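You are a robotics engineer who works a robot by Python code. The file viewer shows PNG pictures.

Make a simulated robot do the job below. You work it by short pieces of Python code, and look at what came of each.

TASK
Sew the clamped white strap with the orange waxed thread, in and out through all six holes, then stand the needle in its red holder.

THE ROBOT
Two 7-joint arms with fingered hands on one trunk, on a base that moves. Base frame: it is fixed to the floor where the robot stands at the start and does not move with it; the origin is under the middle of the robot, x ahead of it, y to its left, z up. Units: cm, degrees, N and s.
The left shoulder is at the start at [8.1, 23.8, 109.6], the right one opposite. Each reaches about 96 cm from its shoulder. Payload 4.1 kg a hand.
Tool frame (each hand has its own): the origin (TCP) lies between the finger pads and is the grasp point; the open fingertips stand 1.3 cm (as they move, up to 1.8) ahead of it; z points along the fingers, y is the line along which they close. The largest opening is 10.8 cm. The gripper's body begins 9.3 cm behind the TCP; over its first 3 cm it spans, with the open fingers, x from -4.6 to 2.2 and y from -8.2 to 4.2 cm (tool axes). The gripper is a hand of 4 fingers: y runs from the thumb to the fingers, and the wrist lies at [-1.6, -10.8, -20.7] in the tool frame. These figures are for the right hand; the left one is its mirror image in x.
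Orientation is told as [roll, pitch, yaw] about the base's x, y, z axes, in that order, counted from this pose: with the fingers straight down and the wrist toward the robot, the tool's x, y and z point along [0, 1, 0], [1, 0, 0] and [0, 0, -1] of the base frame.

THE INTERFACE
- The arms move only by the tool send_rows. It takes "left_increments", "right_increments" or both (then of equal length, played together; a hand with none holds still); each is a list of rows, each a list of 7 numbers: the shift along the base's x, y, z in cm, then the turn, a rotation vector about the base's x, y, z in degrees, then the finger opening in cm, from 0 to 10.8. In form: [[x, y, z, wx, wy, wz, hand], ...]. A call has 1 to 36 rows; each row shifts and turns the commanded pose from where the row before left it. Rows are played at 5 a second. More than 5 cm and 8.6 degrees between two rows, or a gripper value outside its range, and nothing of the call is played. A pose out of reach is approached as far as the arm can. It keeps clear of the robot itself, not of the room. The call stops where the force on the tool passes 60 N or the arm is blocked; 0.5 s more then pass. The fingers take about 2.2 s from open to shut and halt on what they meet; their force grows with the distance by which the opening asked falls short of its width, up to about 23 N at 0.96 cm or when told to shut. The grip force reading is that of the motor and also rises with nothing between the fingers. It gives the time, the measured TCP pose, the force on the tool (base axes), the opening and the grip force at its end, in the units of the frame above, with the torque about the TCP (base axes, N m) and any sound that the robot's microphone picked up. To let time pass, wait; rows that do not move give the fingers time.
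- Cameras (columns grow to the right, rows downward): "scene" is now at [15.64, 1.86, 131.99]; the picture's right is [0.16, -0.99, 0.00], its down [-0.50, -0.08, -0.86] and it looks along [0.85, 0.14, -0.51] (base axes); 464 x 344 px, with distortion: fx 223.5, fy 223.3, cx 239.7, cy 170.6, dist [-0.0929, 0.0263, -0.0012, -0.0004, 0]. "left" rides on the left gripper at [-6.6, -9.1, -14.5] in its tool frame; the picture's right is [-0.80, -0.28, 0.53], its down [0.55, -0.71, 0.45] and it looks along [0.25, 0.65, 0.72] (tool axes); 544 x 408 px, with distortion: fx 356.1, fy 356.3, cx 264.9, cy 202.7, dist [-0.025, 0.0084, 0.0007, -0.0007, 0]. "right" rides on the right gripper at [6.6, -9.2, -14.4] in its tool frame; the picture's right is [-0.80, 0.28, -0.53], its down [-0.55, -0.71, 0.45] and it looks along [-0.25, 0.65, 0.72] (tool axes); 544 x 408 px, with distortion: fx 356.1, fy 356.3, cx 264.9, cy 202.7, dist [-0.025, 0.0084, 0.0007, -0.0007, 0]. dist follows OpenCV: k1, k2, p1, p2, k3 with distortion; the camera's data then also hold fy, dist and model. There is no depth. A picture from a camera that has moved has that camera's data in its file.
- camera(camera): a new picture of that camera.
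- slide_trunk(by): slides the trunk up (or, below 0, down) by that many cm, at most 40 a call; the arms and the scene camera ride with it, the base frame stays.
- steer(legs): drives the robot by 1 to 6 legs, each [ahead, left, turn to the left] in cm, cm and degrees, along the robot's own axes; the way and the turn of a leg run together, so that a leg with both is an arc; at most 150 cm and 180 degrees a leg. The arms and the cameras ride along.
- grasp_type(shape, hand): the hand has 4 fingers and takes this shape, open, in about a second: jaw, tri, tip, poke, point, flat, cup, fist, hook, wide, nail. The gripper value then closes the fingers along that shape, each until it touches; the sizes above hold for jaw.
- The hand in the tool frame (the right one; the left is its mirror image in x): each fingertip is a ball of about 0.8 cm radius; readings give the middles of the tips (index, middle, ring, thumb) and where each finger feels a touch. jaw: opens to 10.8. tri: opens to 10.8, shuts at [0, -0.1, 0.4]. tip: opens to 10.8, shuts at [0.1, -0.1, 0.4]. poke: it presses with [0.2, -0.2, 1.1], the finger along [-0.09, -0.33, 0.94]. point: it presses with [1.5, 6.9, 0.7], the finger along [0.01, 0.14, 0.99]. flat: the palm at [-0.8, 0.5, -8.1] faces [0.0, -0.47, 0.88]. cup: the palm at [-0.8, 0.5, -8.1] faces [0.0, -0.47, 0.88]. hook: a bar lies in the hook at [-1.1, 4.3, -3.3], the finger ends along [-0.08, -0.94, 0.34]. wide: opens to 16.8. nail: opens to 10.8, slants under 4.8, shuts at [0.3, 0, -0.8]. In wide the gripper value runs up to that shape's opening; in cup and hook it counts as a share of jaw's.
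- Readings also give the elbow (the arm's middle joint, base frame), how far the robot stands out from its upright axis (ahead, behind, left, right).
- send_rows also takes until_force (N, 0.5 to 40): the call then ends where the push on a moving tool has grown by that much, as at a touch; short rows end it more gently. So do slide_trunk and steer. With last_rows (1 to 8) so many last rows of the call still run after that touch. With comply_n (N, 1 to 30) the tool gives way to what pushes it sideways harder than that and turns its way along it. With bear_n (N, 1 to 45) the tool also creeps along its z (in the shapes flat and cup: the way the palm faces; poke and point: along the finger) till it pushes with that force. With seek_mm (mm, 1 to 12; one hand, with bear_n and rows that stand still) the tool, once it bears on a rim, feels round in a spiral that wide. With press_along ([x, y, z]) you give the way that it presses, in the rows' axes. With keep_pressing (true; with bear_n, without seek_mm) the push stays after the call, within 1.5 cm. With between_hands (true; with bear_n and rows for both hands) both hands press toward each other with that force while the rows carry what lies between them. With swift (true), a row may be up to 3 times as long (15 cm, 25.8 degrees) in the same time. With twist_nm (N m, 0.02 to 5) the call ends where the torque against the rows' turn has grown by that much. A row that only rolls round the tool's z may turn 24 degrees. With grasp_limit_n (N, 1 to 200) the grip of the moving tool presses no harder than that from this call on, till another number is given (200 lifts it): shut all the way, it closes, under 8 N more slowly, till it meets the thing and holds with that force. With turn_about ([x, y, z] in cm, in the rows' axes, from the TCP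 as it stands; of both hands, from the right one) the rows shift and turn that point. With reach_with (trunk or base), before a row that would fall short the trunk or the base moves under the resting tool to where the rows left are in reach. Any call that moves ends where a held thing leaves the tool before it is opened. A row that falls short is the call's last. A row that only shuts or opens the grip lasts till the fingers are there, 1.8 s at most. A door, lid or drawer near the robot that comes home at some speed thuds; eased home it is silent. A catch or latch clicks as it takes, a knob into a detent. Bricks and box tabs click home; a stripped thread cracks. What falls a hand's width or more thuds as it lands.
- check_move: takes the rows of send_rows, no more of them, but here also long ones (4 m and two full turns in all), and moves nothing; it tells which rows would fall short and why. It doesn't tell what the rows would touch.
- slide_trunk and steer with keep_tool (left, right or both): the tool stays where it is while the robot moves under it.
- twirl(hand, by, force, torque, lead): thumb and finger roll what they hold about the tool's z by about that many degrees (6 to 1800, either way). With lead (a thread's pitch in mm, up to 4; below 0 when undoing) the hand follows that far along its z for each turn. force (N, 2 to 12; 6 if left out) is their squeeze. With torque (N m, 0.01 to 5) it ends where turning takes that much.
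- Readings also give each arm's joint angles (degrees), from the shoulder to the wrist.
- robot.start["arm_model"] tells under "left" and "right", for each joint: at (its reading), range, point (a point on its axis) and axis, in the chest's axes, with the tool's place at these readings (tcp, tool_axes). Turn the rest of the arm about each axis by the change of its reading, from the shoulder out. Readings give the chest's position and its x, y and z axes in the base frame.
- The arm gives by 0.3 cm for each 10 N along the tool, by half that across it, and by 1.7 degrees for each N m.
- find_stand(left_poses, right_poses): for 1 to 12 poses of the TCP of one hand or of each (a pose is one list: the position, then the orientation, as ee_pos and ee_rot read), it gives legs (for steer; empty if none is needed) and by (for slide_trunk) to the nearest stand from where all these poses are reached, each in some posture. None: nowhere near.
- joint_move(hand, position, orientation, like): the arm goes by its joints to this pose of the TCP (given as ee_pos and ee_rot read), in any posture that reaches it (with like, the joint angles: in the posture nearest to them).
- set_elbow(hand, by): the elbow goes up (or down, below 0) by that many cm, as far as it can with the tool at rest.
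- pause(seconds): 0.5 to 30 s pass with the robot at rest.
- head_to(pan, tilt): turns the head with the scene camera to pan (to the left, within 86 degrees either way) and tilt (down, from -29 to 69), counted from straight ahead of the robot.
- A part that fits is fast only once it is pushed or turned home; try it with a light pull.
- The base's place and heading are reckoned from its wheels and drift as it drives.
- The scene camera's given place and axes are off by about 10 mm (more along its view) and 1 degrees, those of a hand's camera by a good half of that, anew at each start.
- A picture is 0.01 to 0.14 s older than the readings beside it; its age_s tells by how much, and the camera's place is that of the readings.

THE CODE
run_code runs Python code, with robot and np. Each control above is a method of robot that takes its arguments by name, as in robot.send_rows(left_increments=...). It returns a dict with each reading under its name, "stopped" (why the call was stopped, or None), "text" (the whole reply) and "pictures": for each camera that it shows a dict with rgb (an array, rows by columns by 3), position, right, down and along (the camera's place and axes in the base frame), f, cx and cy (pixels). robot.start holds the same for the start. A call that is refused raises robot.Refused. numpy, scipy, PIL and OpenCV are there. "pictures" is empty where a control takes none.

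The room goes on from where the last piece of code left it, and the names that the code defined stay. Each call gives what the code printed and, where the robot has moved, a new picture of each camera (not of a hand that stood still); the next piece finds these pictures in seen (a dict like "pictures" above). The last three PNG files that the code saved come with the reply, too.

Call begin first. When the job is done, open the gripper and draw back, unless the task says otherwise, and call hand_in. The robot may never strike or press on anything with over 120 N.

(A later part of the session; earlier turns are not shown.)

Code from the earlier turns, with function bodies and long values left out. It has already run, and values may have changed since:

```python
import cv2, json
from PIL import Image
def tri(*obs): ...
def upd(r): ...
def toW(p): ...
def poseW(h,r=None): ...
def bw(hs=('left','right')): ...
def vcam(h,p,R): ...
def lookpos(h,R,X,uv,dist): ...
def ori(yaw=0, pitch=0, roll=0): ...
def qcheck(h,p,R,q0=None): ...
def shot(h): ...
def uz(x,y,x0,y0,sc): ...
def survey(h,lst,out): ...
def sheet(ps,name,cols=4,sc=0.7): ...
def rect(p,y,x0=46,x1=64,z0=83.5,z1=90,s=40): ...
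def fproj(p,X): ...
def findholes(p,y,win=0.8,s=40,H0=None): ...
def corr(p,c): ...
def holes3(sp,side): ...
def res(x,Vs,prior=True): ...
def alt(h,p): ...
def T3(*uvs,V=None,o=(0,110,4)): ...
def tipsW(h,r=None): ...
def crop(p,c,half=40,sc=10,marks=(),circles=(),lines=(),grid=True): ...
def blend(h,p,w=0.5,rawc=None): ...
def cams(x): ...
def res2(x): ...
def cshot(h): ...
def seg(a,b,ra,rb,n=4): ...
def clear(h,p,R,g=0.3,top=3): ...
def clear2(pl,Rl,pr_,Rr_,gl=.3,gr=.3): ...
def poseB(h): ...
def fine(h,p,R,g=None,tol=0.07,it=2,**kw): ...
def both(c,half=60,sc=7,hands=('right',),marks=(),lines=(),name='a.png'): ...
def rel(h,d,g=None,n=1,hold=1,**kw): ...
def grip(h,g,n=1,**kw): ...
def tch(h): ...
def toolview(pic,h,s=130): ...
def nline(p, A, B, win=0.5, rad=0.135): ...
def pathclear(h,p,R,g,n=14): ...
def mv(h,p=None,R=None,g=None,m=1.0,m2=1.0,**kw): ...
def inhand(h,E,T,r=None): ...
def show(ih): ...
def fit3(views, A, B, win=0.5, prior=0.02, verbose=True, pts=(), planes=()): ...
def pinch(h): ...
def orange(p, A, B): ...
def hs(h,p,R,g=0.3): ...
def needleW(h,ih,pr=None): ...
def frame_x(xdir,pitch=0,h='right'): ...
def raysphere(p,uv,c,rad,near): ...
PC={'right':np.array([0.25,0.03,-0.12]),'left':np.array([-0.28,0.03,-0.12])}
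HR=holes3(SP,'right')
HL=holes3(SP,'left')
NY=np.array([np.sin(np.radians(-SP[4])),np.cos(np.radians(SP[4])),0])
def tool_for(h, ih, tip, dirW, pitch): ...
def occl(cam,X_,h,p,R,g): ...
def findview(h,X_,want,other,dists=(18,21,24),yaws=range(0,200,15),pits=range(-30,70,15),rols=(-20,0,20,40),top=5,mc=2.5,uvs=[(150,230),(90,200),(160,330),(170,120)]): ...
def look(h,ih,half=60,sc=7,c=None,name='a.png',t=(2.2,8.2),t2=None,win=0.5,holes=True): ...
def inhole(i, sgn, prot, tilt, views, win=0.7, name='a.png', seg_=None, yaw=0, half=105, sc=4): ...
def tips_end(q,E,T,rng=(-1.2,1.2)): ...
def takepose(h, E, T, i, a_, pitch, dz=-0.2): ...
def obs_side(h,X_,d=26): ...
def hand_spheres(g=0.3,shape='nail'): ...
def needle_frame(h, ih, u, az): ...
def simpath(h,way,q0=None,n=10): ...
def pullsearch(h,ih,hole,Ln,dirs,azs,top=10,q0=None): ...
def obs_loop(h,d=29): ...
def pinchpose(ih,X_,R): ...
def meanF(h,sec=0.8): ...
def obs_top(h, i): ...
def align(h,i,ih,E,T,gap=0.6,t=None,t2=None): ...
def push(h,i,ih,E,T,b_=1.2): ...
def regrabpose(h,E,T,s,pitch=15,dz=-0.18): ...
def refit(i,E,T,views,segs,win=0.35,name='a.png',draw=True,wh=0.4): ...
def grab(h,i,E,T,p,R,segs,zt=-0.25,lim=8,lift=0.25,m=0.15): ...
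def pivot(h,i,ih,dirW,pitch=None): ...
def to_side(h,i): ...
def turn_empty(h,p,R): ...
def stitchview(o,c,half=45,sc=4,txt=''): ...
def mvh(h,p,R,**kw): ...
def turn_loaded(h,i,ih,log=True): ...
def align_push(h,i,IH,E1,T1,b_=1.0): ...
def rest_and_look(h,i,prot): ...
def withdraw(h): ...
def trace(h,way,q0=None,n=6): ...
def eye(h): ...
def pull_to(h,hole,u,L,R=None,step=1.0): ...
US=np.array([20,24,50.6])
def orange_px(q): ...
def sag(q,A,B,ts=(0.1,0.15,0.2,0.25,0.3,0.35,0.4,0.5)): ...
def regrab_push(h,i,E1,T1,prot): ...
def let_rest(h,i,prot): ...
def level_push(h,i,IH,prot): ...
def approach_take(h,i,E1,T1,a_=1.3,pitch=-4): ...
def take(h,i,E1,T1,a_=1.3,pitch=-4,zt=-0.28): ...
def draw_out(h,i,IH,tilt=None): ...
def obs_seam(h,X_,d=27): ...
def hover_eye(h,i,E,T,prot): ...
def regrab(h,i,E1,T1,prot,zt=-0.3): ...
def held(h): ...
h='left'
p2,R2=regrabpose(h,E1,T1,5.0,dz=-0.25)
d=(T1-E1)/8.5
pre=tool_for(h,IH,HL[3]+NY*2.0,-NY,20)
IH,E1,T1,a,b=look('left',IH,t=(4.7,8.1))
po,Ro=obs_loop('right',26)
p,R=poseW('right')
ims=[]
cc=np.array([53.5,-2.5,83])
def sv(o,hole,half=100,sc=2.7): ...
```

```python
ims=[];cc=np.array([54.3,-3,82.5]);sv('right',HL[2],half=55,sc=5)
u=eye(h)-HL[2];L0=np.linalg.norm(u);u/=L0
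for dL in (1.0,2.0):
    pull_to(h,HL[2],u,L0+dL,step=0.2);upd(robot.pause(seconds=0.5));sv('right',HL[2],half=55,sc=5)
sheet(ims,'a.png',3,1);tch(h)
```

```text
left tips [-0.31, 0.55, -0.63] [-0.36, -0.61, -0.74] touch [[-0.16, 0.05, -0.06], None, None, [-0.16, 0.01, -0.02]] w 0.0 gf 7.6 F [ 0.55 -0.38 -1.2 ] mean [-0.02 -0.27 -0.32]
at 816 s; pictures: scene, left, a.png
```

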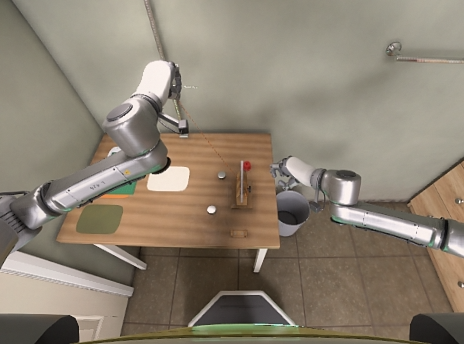

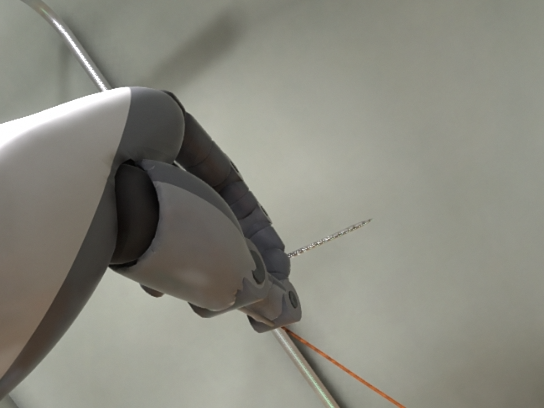

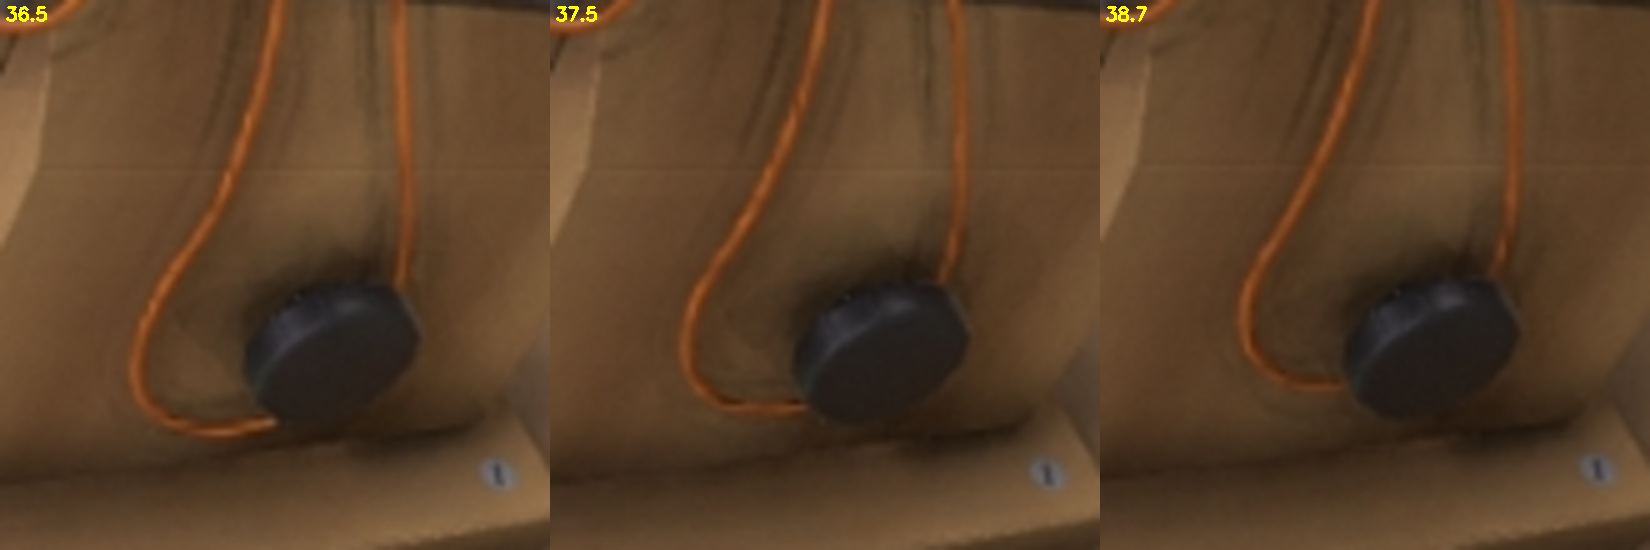

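```python
ims=[]
for dL in (2.9,3.6,4.3):
    pull_to(h,HL[2],u,L0+dL,step=0.2);upd(robot.pause(seconds=0.5));sv('right',HL[2],half=55,sc=5)
sheet(ims,'a.png',3,1);tch(h)
```

```text
left tips [-0.31, 0.55, -0.63] [-0.36, -0.61, -0.74] touch [[-0.22, 0.07, -0.11], None, None, [-0.07, -0.05, 0.06]] w 0.0 gf 8.3 F [ 0.92  0.77 -0.9 ] mean [-0.32 -0.23  0.07]
at 822 s; pictures: scene, left, a.png
```

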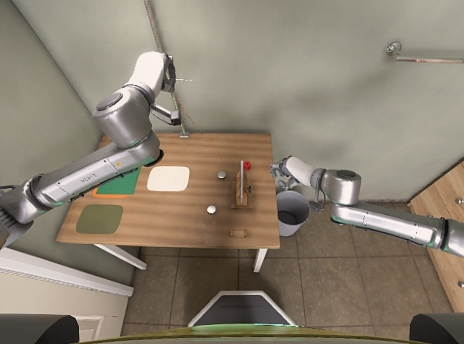

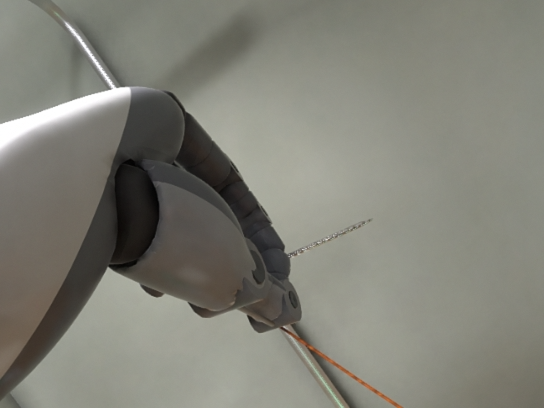

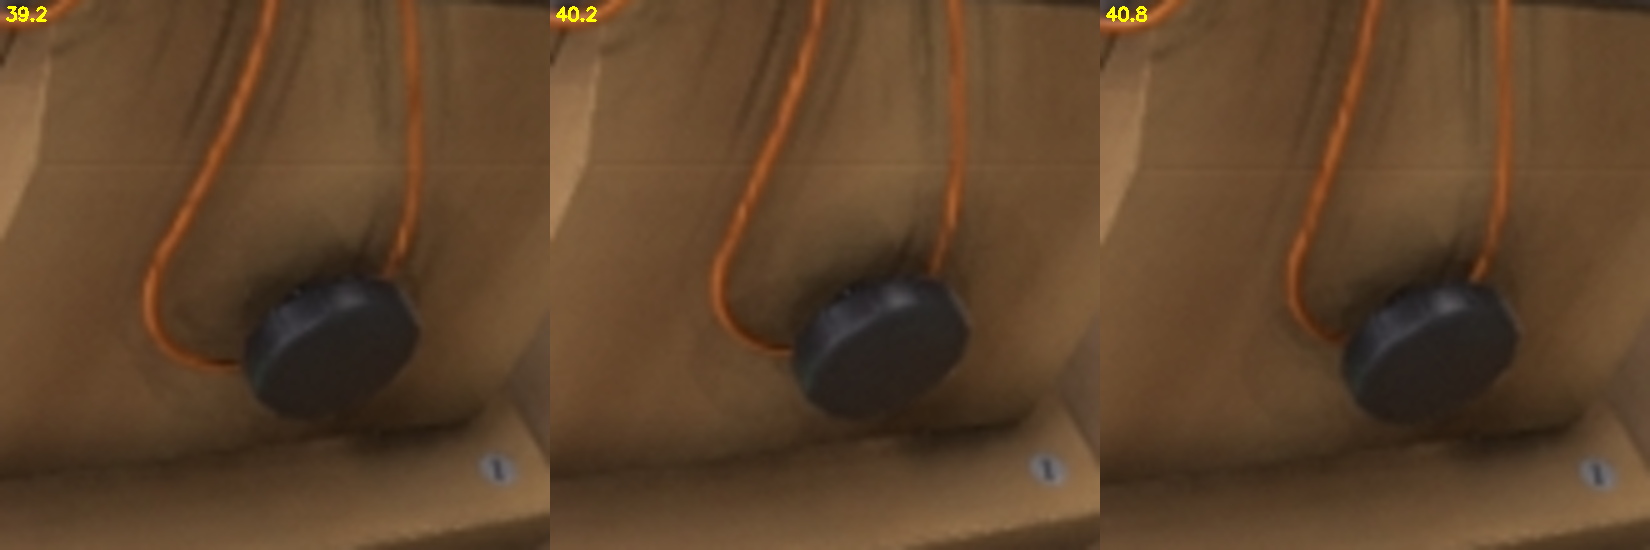

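```python
ims=[]
for dL in (4.9,5.5,6.1):
    pull_to(h,HL[2],u,L0+dL,step=0.15);upd(robot.pause(seconds=0.5));sv('right',HL[2],half=68,sc=4)
sheet(ims,'a.png',3,1);tch(h)
```

```text
left tips [-0.31, 0.55, -0.63] [-0.36, -0.61, -0.74] touch [[-0.19, 0.09, -0.07], None, None, [-0.14, 0.01, -0.07]] w 0.0 gf 7.7 F [-0.42  0.57  0.1 ] mean [ 0.15 -0.47 -0.68]
at 827 s; pictures: scene, left, a.png
```

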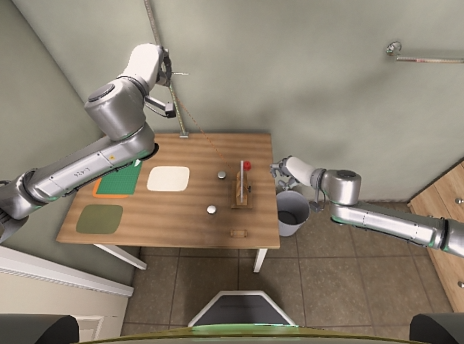

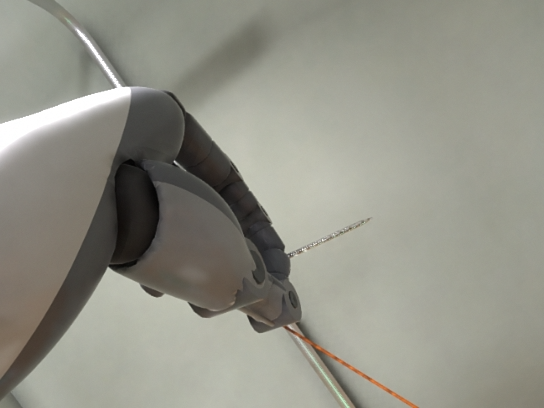

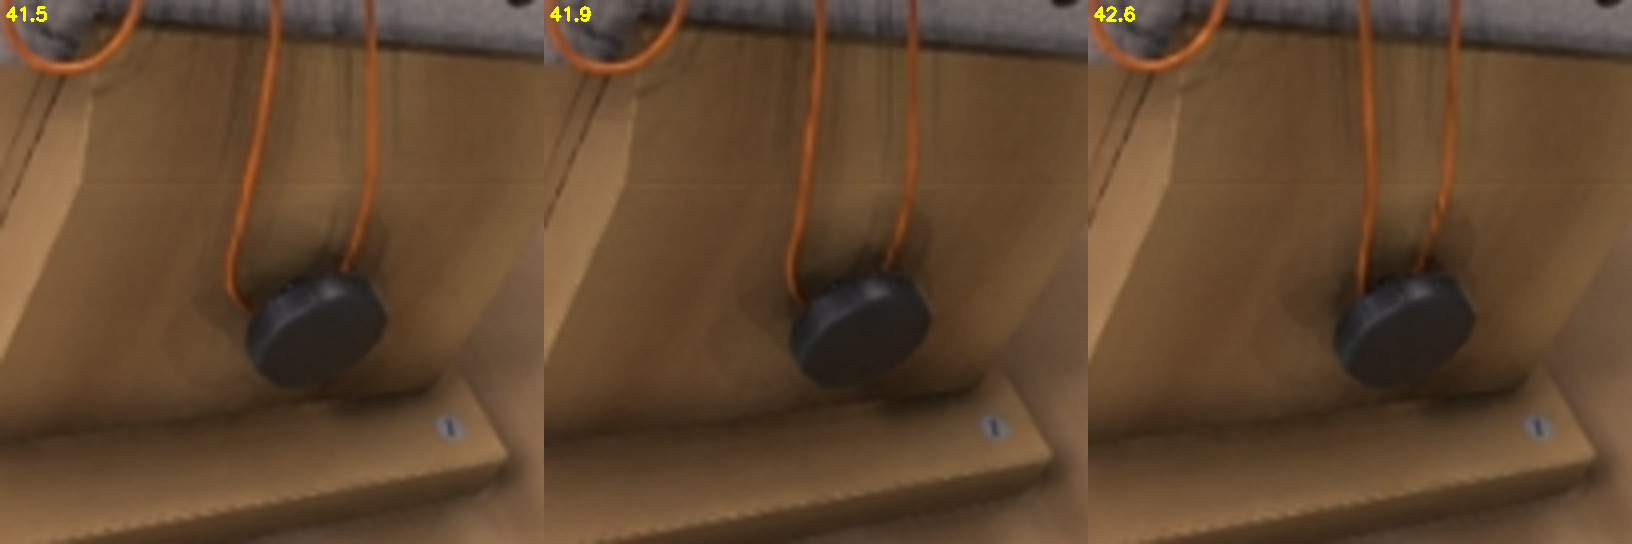

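```python
mvh(h,[62,15,110],ori(-5,38,0),step=1.2);mvh(h,[57,13,97],ori(-5,22,0),step=1.2);mvh(h,[56,9,93],ori(0,12,-8),step=1.2)
v1=cshot('right')
mv('right',[44,-14,93],ori(-10,30,-15),step=2.5);po,Ro=obs_side('right',np.array([54.5,-3.0,84.5]),27);po=po+[0,-3,0];mv('right',po,Ro,step=2)
v2=cshot('right');v3=cshot('left');c=np.array([54.3,-2,84.5])
sheet([crop(q,fproj(q,c)[0],70,6) for q in (v1,v2)],'a.png',2,1)
```

```text
at 840 s; pictures: scene, right, left, a.png
```

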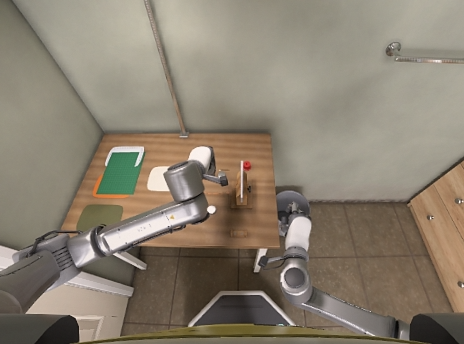

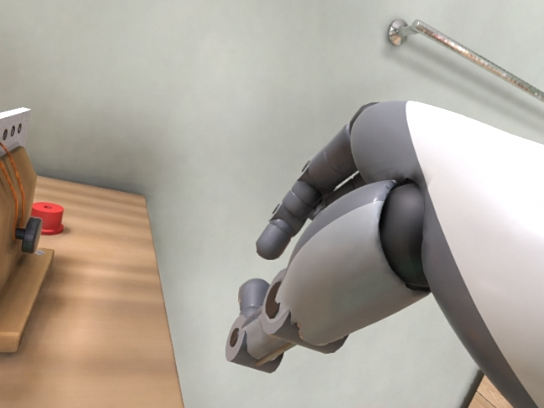

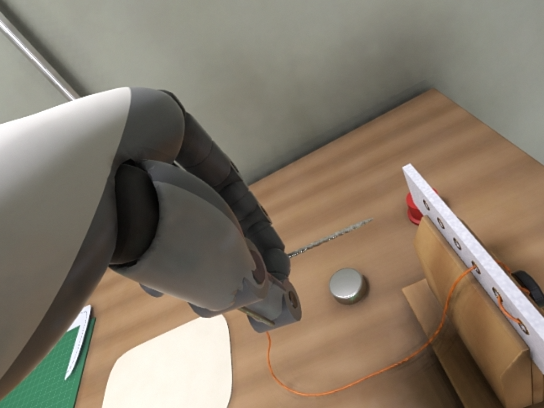

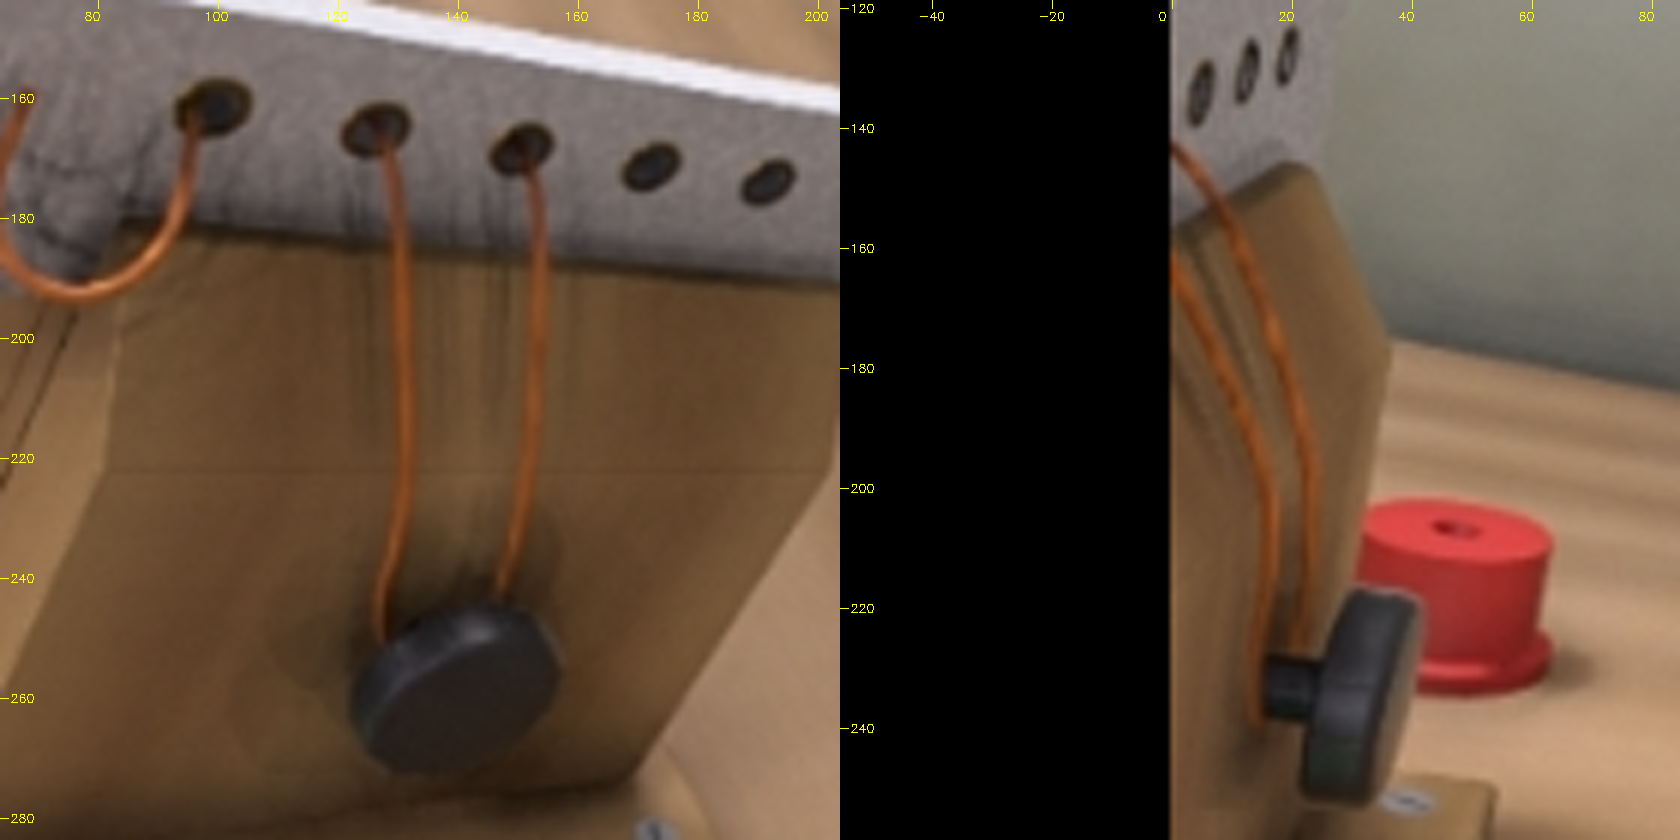

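```python
def curve3(va,pa,vb,pb):
    pb=np.array(pb,float);tt=np.linspace(0,len(pb)-1,300);Pb=np.stack([np.interp(tt,np.arange(len(pb)),pb[:,k]) for k in (0,1)],1);out=[]
    for uv in pa:
        rs=[tri((va,uv),(vb,q)) for q in Pb];k=int(np.argmin([r[1][0]+r[1][1]+0 for r in rs]));out.append(rs[k][0]);print(uv,rs[k][0],rs[k][1])
    return np.array(out)
S3=curve3(v1,[(153,175),(153.7,183),(153.7,192),(153.5,201),(153,211),(152,222),(150,233),(147,243)],v2,[(0,143),(6,150),(12,161),(17,175),(21,190),(23.5,202),(23,215),(21,228)])
print()
S2=curve3(v1,[(130.5,190),(131,201),(131.5,211),(131,222),(130,233),(127.5,245)],v2,[(0,163),(6,174),(12,186),(16,200),(17,212),(15,226),(14,238)])
print('shoulder',tri((v1,(202,222)),(v2,(36.5,176))),'knob',tri((v1,(141,260)),(v2,(37,235))))
im=crop(v2,np.array([50,200]),70,6,marks=list(S3)+list(S2));Image.fromarray(im).save('a.png')
```

```text
(153, 175) [55.21 -0.72 87.02] [0.0, 0.0]
(153.7, 183) [55.3  -1.08 86.6 ] [0.0, 0.0]
(153.7, 192) [55.42 -1.39 86.04] [0.0, 0.0]
(153.5, 201) [55.59 -1.63 85.41] [0.0, 0.0]
(153, 211) [55.78 -1.88 84.65] [0.0, 0.0]
(152, 222) [55.99 -2.12 83.79] [0.0, 0.0]
(150, 233) [56.18 -2.31 82.84] [0.0, 0.0]
(147, 243) [56.39 -2.35 81.79] [0.0, 0.0]

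(130.5, 190) [53.67 -1.29 86.  ] [0.0, 0.0]
(131, 201) [53.85 -1.63 85.32] [0.0, 0.0]
(131.5, 211) [54.05 -1.92 84.66] [0.0, 0.0]
(131, 222) [54.26 -2.16 83.84] [0.0, 0.0]
(130, 233) [54.54 -2.27 82.87] [0.0, 0.0]
(127.5, 245) [54.9  -2.24 81.57] [0.0, 0.0]
shoulder (array([60.83, -2.17, 83.78]), [0.01, 0.01]) knob (array([55.69, -3.44, 81.05]), [0.07, 0.07])
at 840 s; pictures: a.png
```

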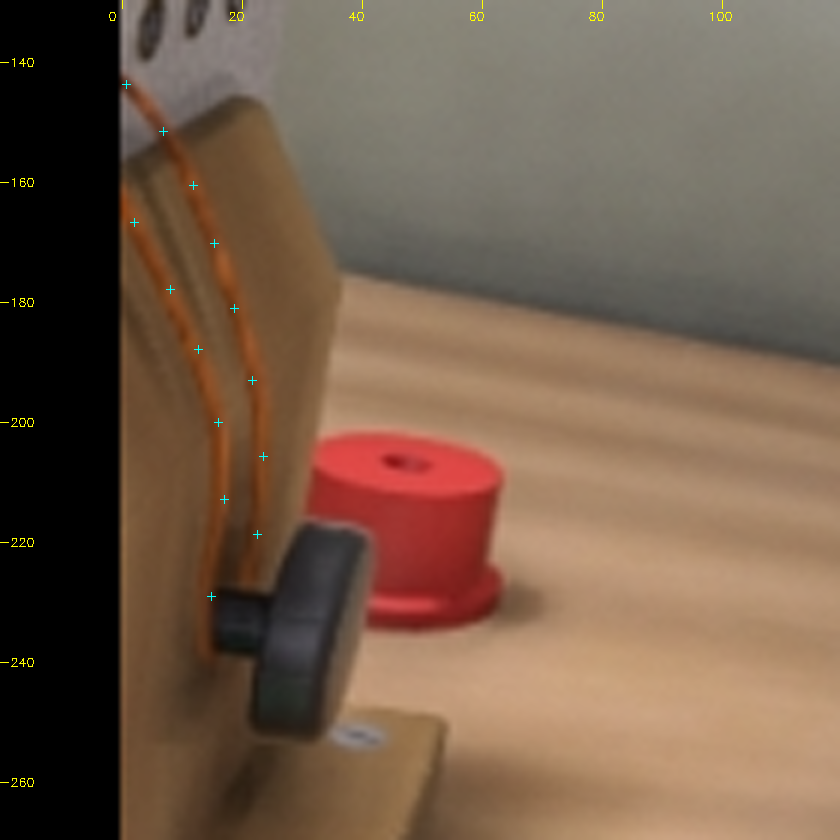

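```python
p,R=poseW('right');mv('right',p+[0,5,0],R,step=2);v2=cshot('right')
sheet([crop(q,fproj(q,np.array([54.5,-1.6,85]))[0],55,8,marks=list(S3)+list(HR)) for q in (v1,v2)],'a.png',2,1)
X=np.array([55.2,-1.45,86.1])
for roll in (45,55,63,72):
  for pit in (0,15):
    R=ori(0,pit,roll);p=X-R@np.array([0.25,0.03,-0.25]);print(roll,pit,clear('right',p,R,1.0,4),qcheck('right',p,R)[:3])
```

```text
45 0 [(-0.11, 'clampT'), (0.28, 'strap'), (1.08, 'clamp'), (2.59, 'knob')] (array([ 19.,  32., -59.,  97.,   4., -28.,  93.]), np.float64(0.0), 47)
45 15 [(-0.44, 'clampT'), (0.02, 'strap'), (0.67, 'clamp'), (2.35, 'knob')] (array([  6.,  20., -47.,  93., -25., -25.,  99.]), np.float64(0.0), 43)
55 0 [(-0.1, 'clampT'), (0.33, 'strap'), (1.0, 'clamp'), (2.51, 'knob')] (array([ 17.,  32., -59.,  92.,   2., -14., 100.]), np.float64(0.0), 52)
55 15 [(-0.43, 'clampT'), (0.03, 'strap'), (0.59, 'clamp'), (2.32, 'knob')] (array([  3.,  18., -43.,  89., -25., -13., 104.]), np.float64(0.0), 41)
63 0 [(-0.09, 'clampT'), (0.35, 'strap'), (0.94, 'clamp'), (1.91, 'knob')] (array([ 15.,  30., -57.,  86.,  -2.,  -2., 106.]), np.float64(0.0), 53)
63 15 [(-0.43, 'clampT'), (0.04, 'strap'), (0.51, 'clamp'), (2.1, 'knob')] (array([  1.,  15., -39.,  84., -31.,  -2., 112.]), np.float64(0.0), 38)
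72 0 [(-0.09, 'clampT'), (0.37, 'strap'), (0.76, 'clamp'), (1.25, 'knob')] (array([ 13.,  26., -52.,  78., -13.,  12., 117.]), np.float64(0.0), 49)
72 15 [(-0.44, 'clampT'), (0.04, 'strap'), (0.42, 'clamp'), (1.41, 'knob')] (array([ 34.,  38., -86.,  75., -90., -36., 172.]), np.float64(19.49), 0)
at 841 s; pictures: scene, right, a.png
```

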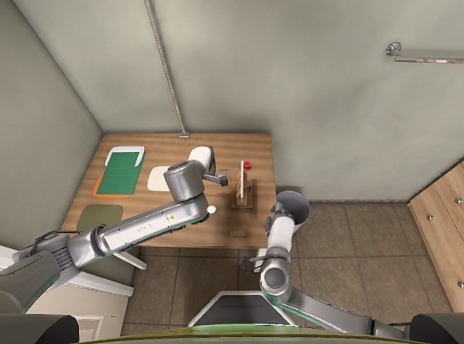

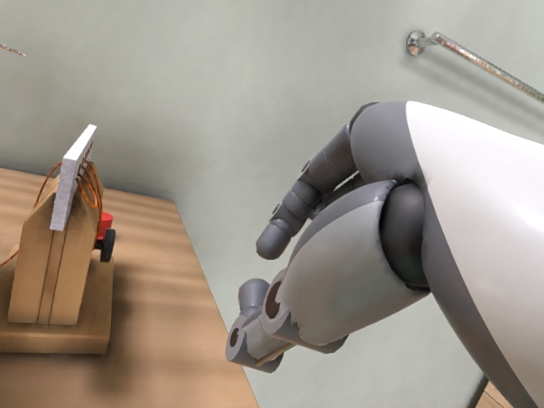

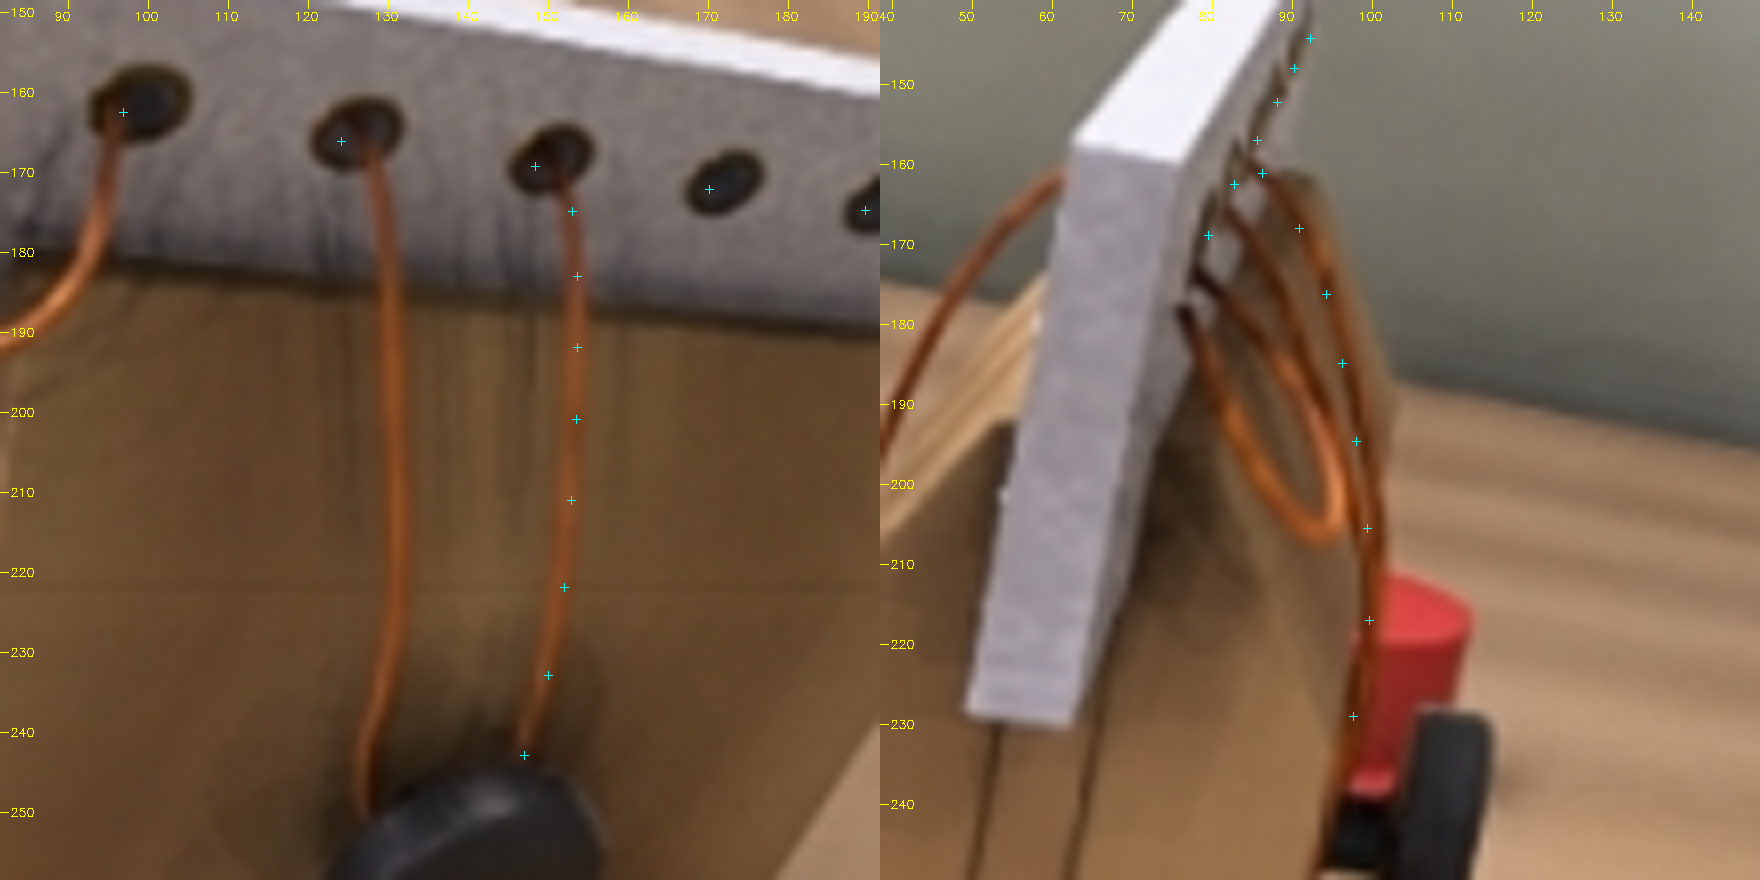

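```python
XS=np.array([55.15,-1.55,86.1]);RS=ori(0,0,52);pS=XS-RS@np.array([0.25,0.03,-0.25])
trace('right',[([46,-12,92],ori(-8,20,35)),(pS-6*RS[:,2],RS),(pS,RS)])
mv('right',[46,-12,92],ori(-8,20,35),step=2,g=1.0);mv('right',pS-6*RS[:,2],RS,step=2);mv('right',pS-1.5*RS[:,2],RS,step=1,m=0.3);fine('right',pS-1.5*RS[:,2],RS,it=1)
a=cshot('right');b=cshot('left');S3c=S3+[-0.25,-0.15,0]
sheet([crop(q,fproj(q,XS)[0],60,7,marks=[XS]+list(HR),lines=[(pinch('right'),pinch('right')+2*RS[:,2])]) for q in (a,b)],'a.png',2,1)
```

```text
[ 46. -12.  92.] q [ -5.  37. -53. 118. -40. -47. 111.] margin 26 err 0.0 q6 [-66, -61, -57, -53, -50, -47] el [  6. -45. 104.] [(9.89, 'chest')]
[55. -6. 89.] q [ 19.  41. -60. 101.   5. -18. 102.] margin 27 err 0.0 q6 [-43, -39, -34, -29, -24, -18] el [ 21. -47. 108.] [(5.3, 'strap')]
[55. -2. 86.] q [ 17.  31. -57.  94.   6. -19.  94.] margin 44 err 0.0 q6 [-18, -18, -19, -19, -19, -19] el [ 20. -41. 104.] [(-0.01, 'clampT')]
at 846 s; pictures: scene, right, a.png
```

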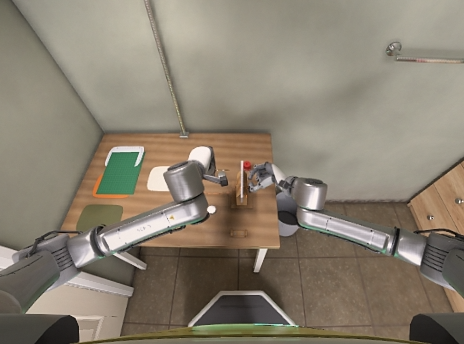

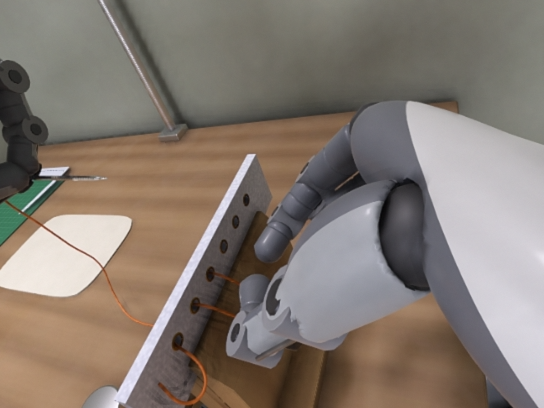

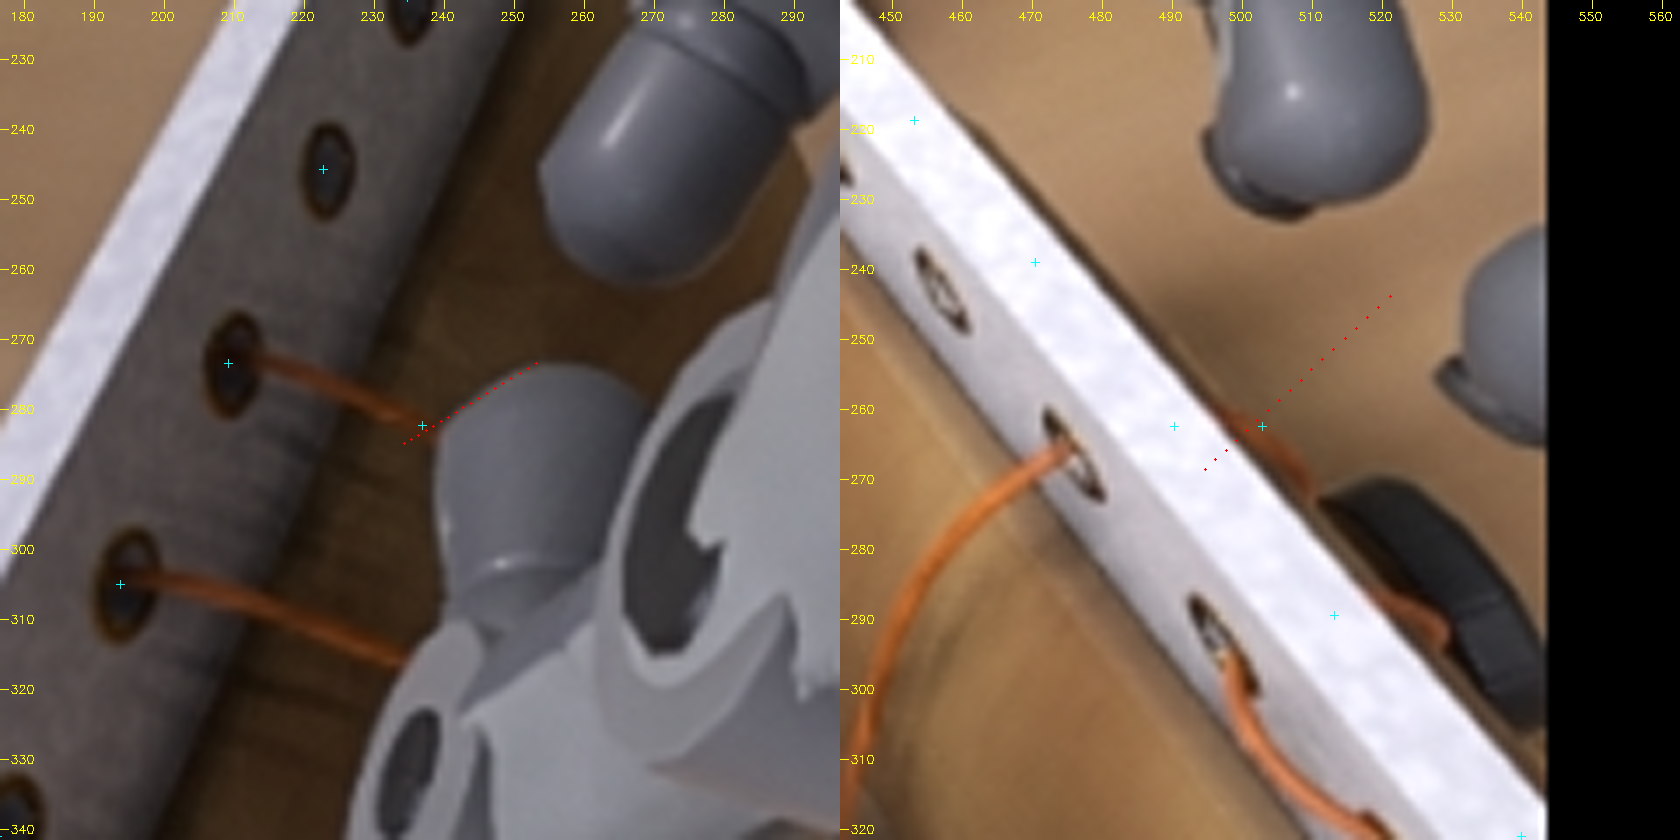

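```python
p,R=poseW('left');mvh('left',p+[0,-2.8,0],R,step=0.7,m2=2)
r=mv('right',pS+0.05*RS[:,2],RS,step=0.3,m=-0.3,until_force=2);print(poseB('right')[0]-pS);tch('right')
a0=cshot('left')
grip('right',0,3,grasp_limit_n=8);tch('right');a1=cshot('left')
rel('right',-1.5*RS[:,2],n=5,hold=1);tch('right')
a=cshot('right');b=cshot('left')
sheet([crop(q,fproj(q,XS)[0],55,5) for q in (a0,a1,b,a)],'a.png',2,1)
```

```text
[-0.09  0.1   0.14]
right tips [0.21, 1.42, -0.71] [0.15, -1.27, -0.95] touch None w 1.09 gf 0.1 F [-0.18  0.13 -0.2 ] mean None
right tips [0.4, 0.47, -0.66] [0.29, -0.51, -0.86] touch None w 0.01 gf 7.6 F [-0.03 -0.9  -0.1 ] mean [ 0.11 -0.07  0.21]
right tips [0.4, 0.47, -0.66] [0.29, -0.51, -0.86] touch None w 0.01 gf 7.4 F [ 0.37 -0.26  0.1 ] mean None
at 852 s; pictures: scene, right, left, a.png
```

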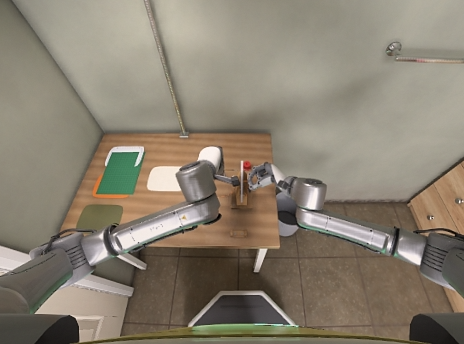

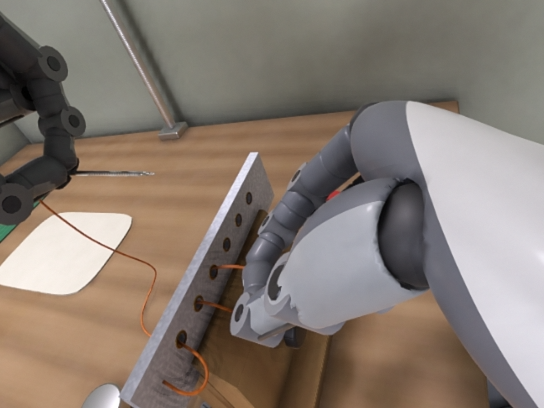

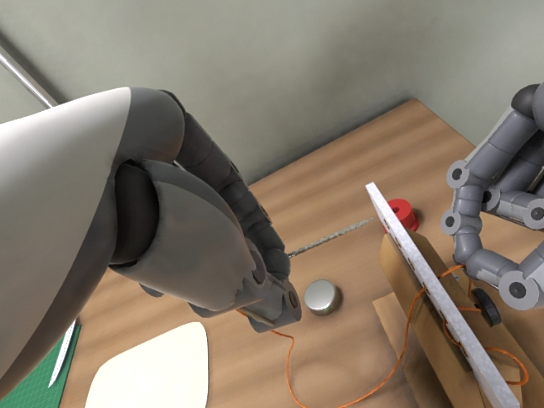

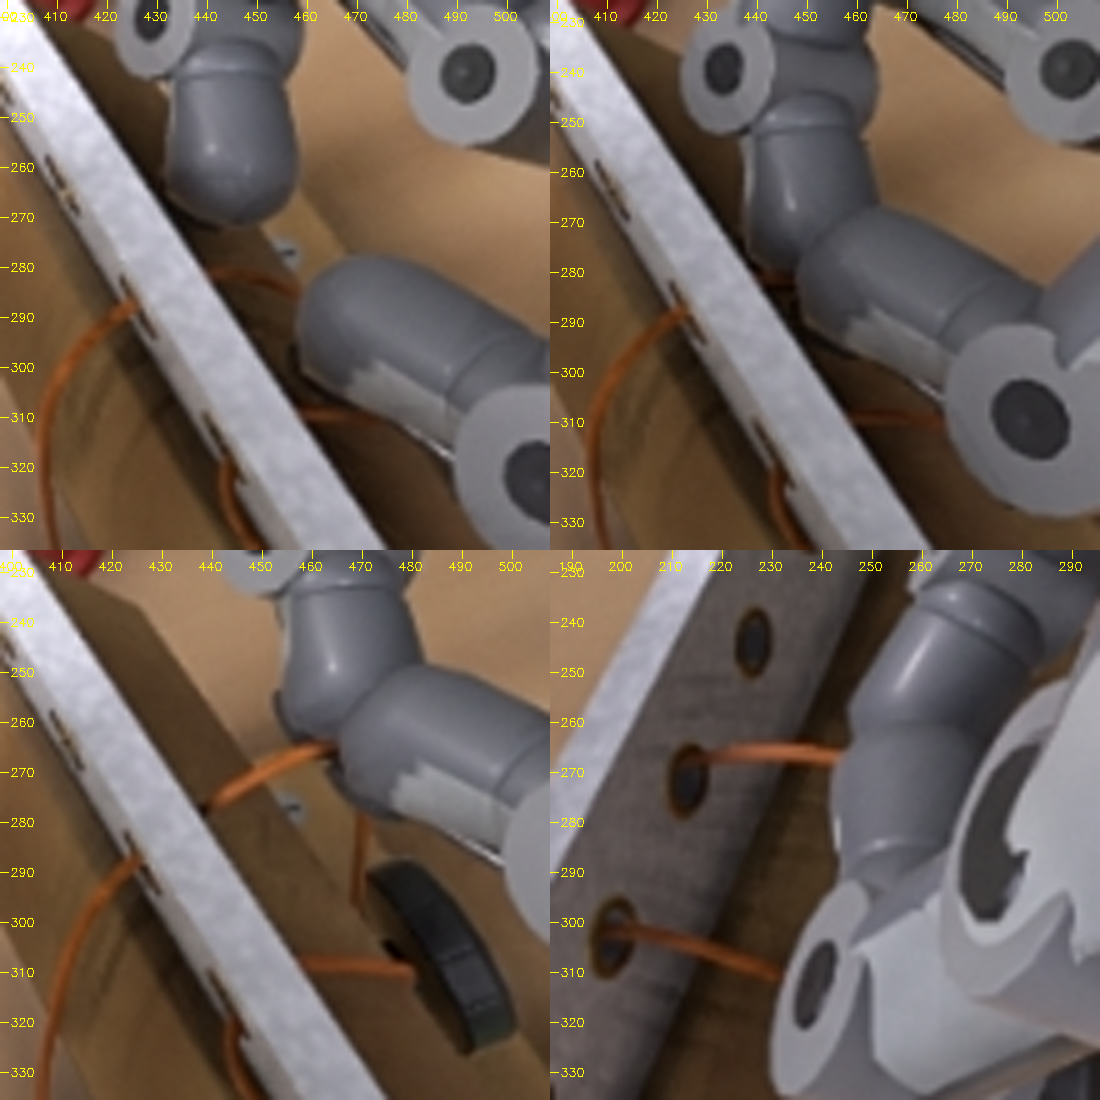

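```python
def cage(X,R): return np.array(X,float)-R@PC['right'],R
wayK=[cage([56.5,-5.5,86],ori(0,0,50)),cage([58.3,-8,83],ori(0,0,42)),cage([57.5,-8,80],ori(0,0,36)),cage([55.5,-8,78.6],ori(0,0,32)),cage([52,-8,79],ori(0,0,32))]
trace('right',wayK)
ims=[]
for k,(p,R) in enumerate(wayK):
    mv('right',p,R,step=0.5,astep=3,m=0.8)
    if k>0: ims.append(stitchview('left',np.array([55,-4.5,82]),half=70,sc=3.5,txt=str(k)))
sheet(ims,'a.png',2,1);held('left')
```

```text
[56. -6. 86.] q [ 21.  38. -63.  93.  -0. -15. 105.] margin 51 err 0.0 q6 [-15, -15, -15, -15, -15, -15] el [ 22. -45. 107.] [(2.85, 'knob')]
[58. -8. 83.] q [ 23.  38. -63.  90.   6. -19.  96.] margin 51 err 0.0 q6 [-16, -16, -17, -18, -19, -19] el [ 23. -44. 108.] [(3.15, 'knob')]
[57. -8. 80.] q [ 21.  34. -61.  88.   6. -25.  89.] margin 54 err 0.0 q6 [-20, -21, -22, -23, -24, -25] el [ 22. -43. 106.] [(3.07, 'knob')]
[55. -8. 78.] q [ 17.  33. -59.  90.   3. -30.  85.] margin 54 err 0.0 q6 [-25, -26, -27, -28, -29, -30] el [ 20. -42. 105.] [(2.32, 'table')]
[52. -8. 79.] q [ 12.  33. -57.  96.   1. -32.  83.] margin 48 err 0.0 q6 [-30, -31, -31, -32, -32, -32] el [ 17. -42. 104.] [(2.72, 'table')]
at 862 s; pictures: scene, right, a.png
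```

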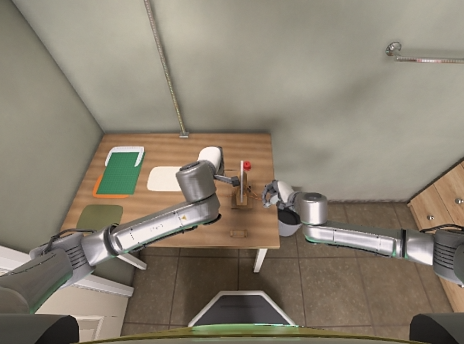

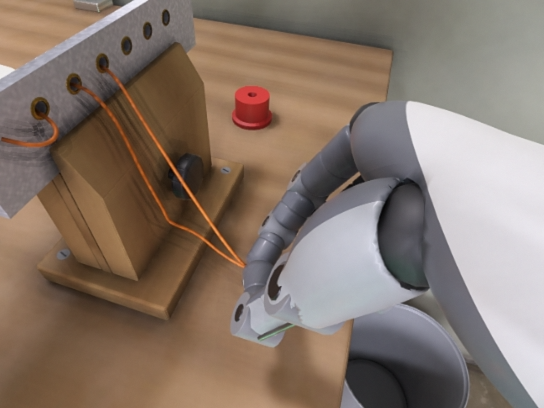

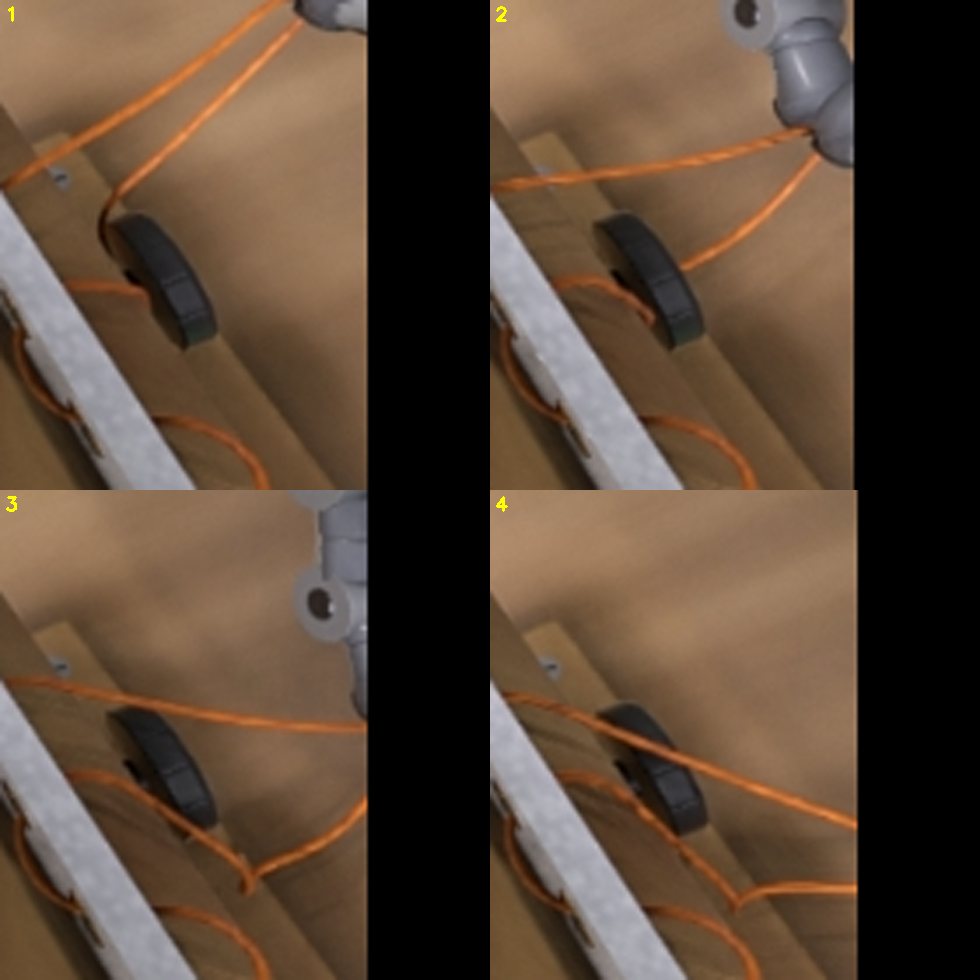

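```python
mv('right',*cage([50.5,-10,82],ori(0,0,38)),step=0.7,astep=3);mv('right',*cage([52.8,-12,87.8],ori(0,0,48)),step=0.7,astep=3)
ims=[];cc=np.array([53.5,-4.5,86])
def svr(txt): ims.append(cv2.putText(cv2.resize(cshot('right')['rgb'][100:400,0:300],None,fx=1.8,fy=1.8,interpolation=cv2.INTER_CUBIC),txt,(5,20),0,0.6,(255,255,0),2))
svr('up')
h='left';mvh(h,[59,14,104],ori(-5,30,0),step=1.2)
pull_to(h,HL[2],US,30,ori(-5,38,0),step=0.8);svr('30')
for D,L in [(10.3,33),(9.2,35.5),(8.1,38),(7,40.5)]:
    mv('right',*cage([53.5,-0.65-D,87.8],ori(0,0,48)),step=0.5);Lr=pull_to(h,HL[2],US,L,ori(-5,L+8,0),step=0.5);svr('%.1f'%Lr)
sheet(ims,'a.png',3,1);tch(h)
```

```text
left tips [-0.34, 0.57, -0.6] [-0.22, -0.79, -0.77] touch [[-0.6, 0.42, -0.02], None, None, [0.2, -0.6, 0.05]] w 0.0 gf 7.7 F [-2.23 -2.1  -5.7 ] mean None
at 885 s; pictures: scene, right, left, a.png
```

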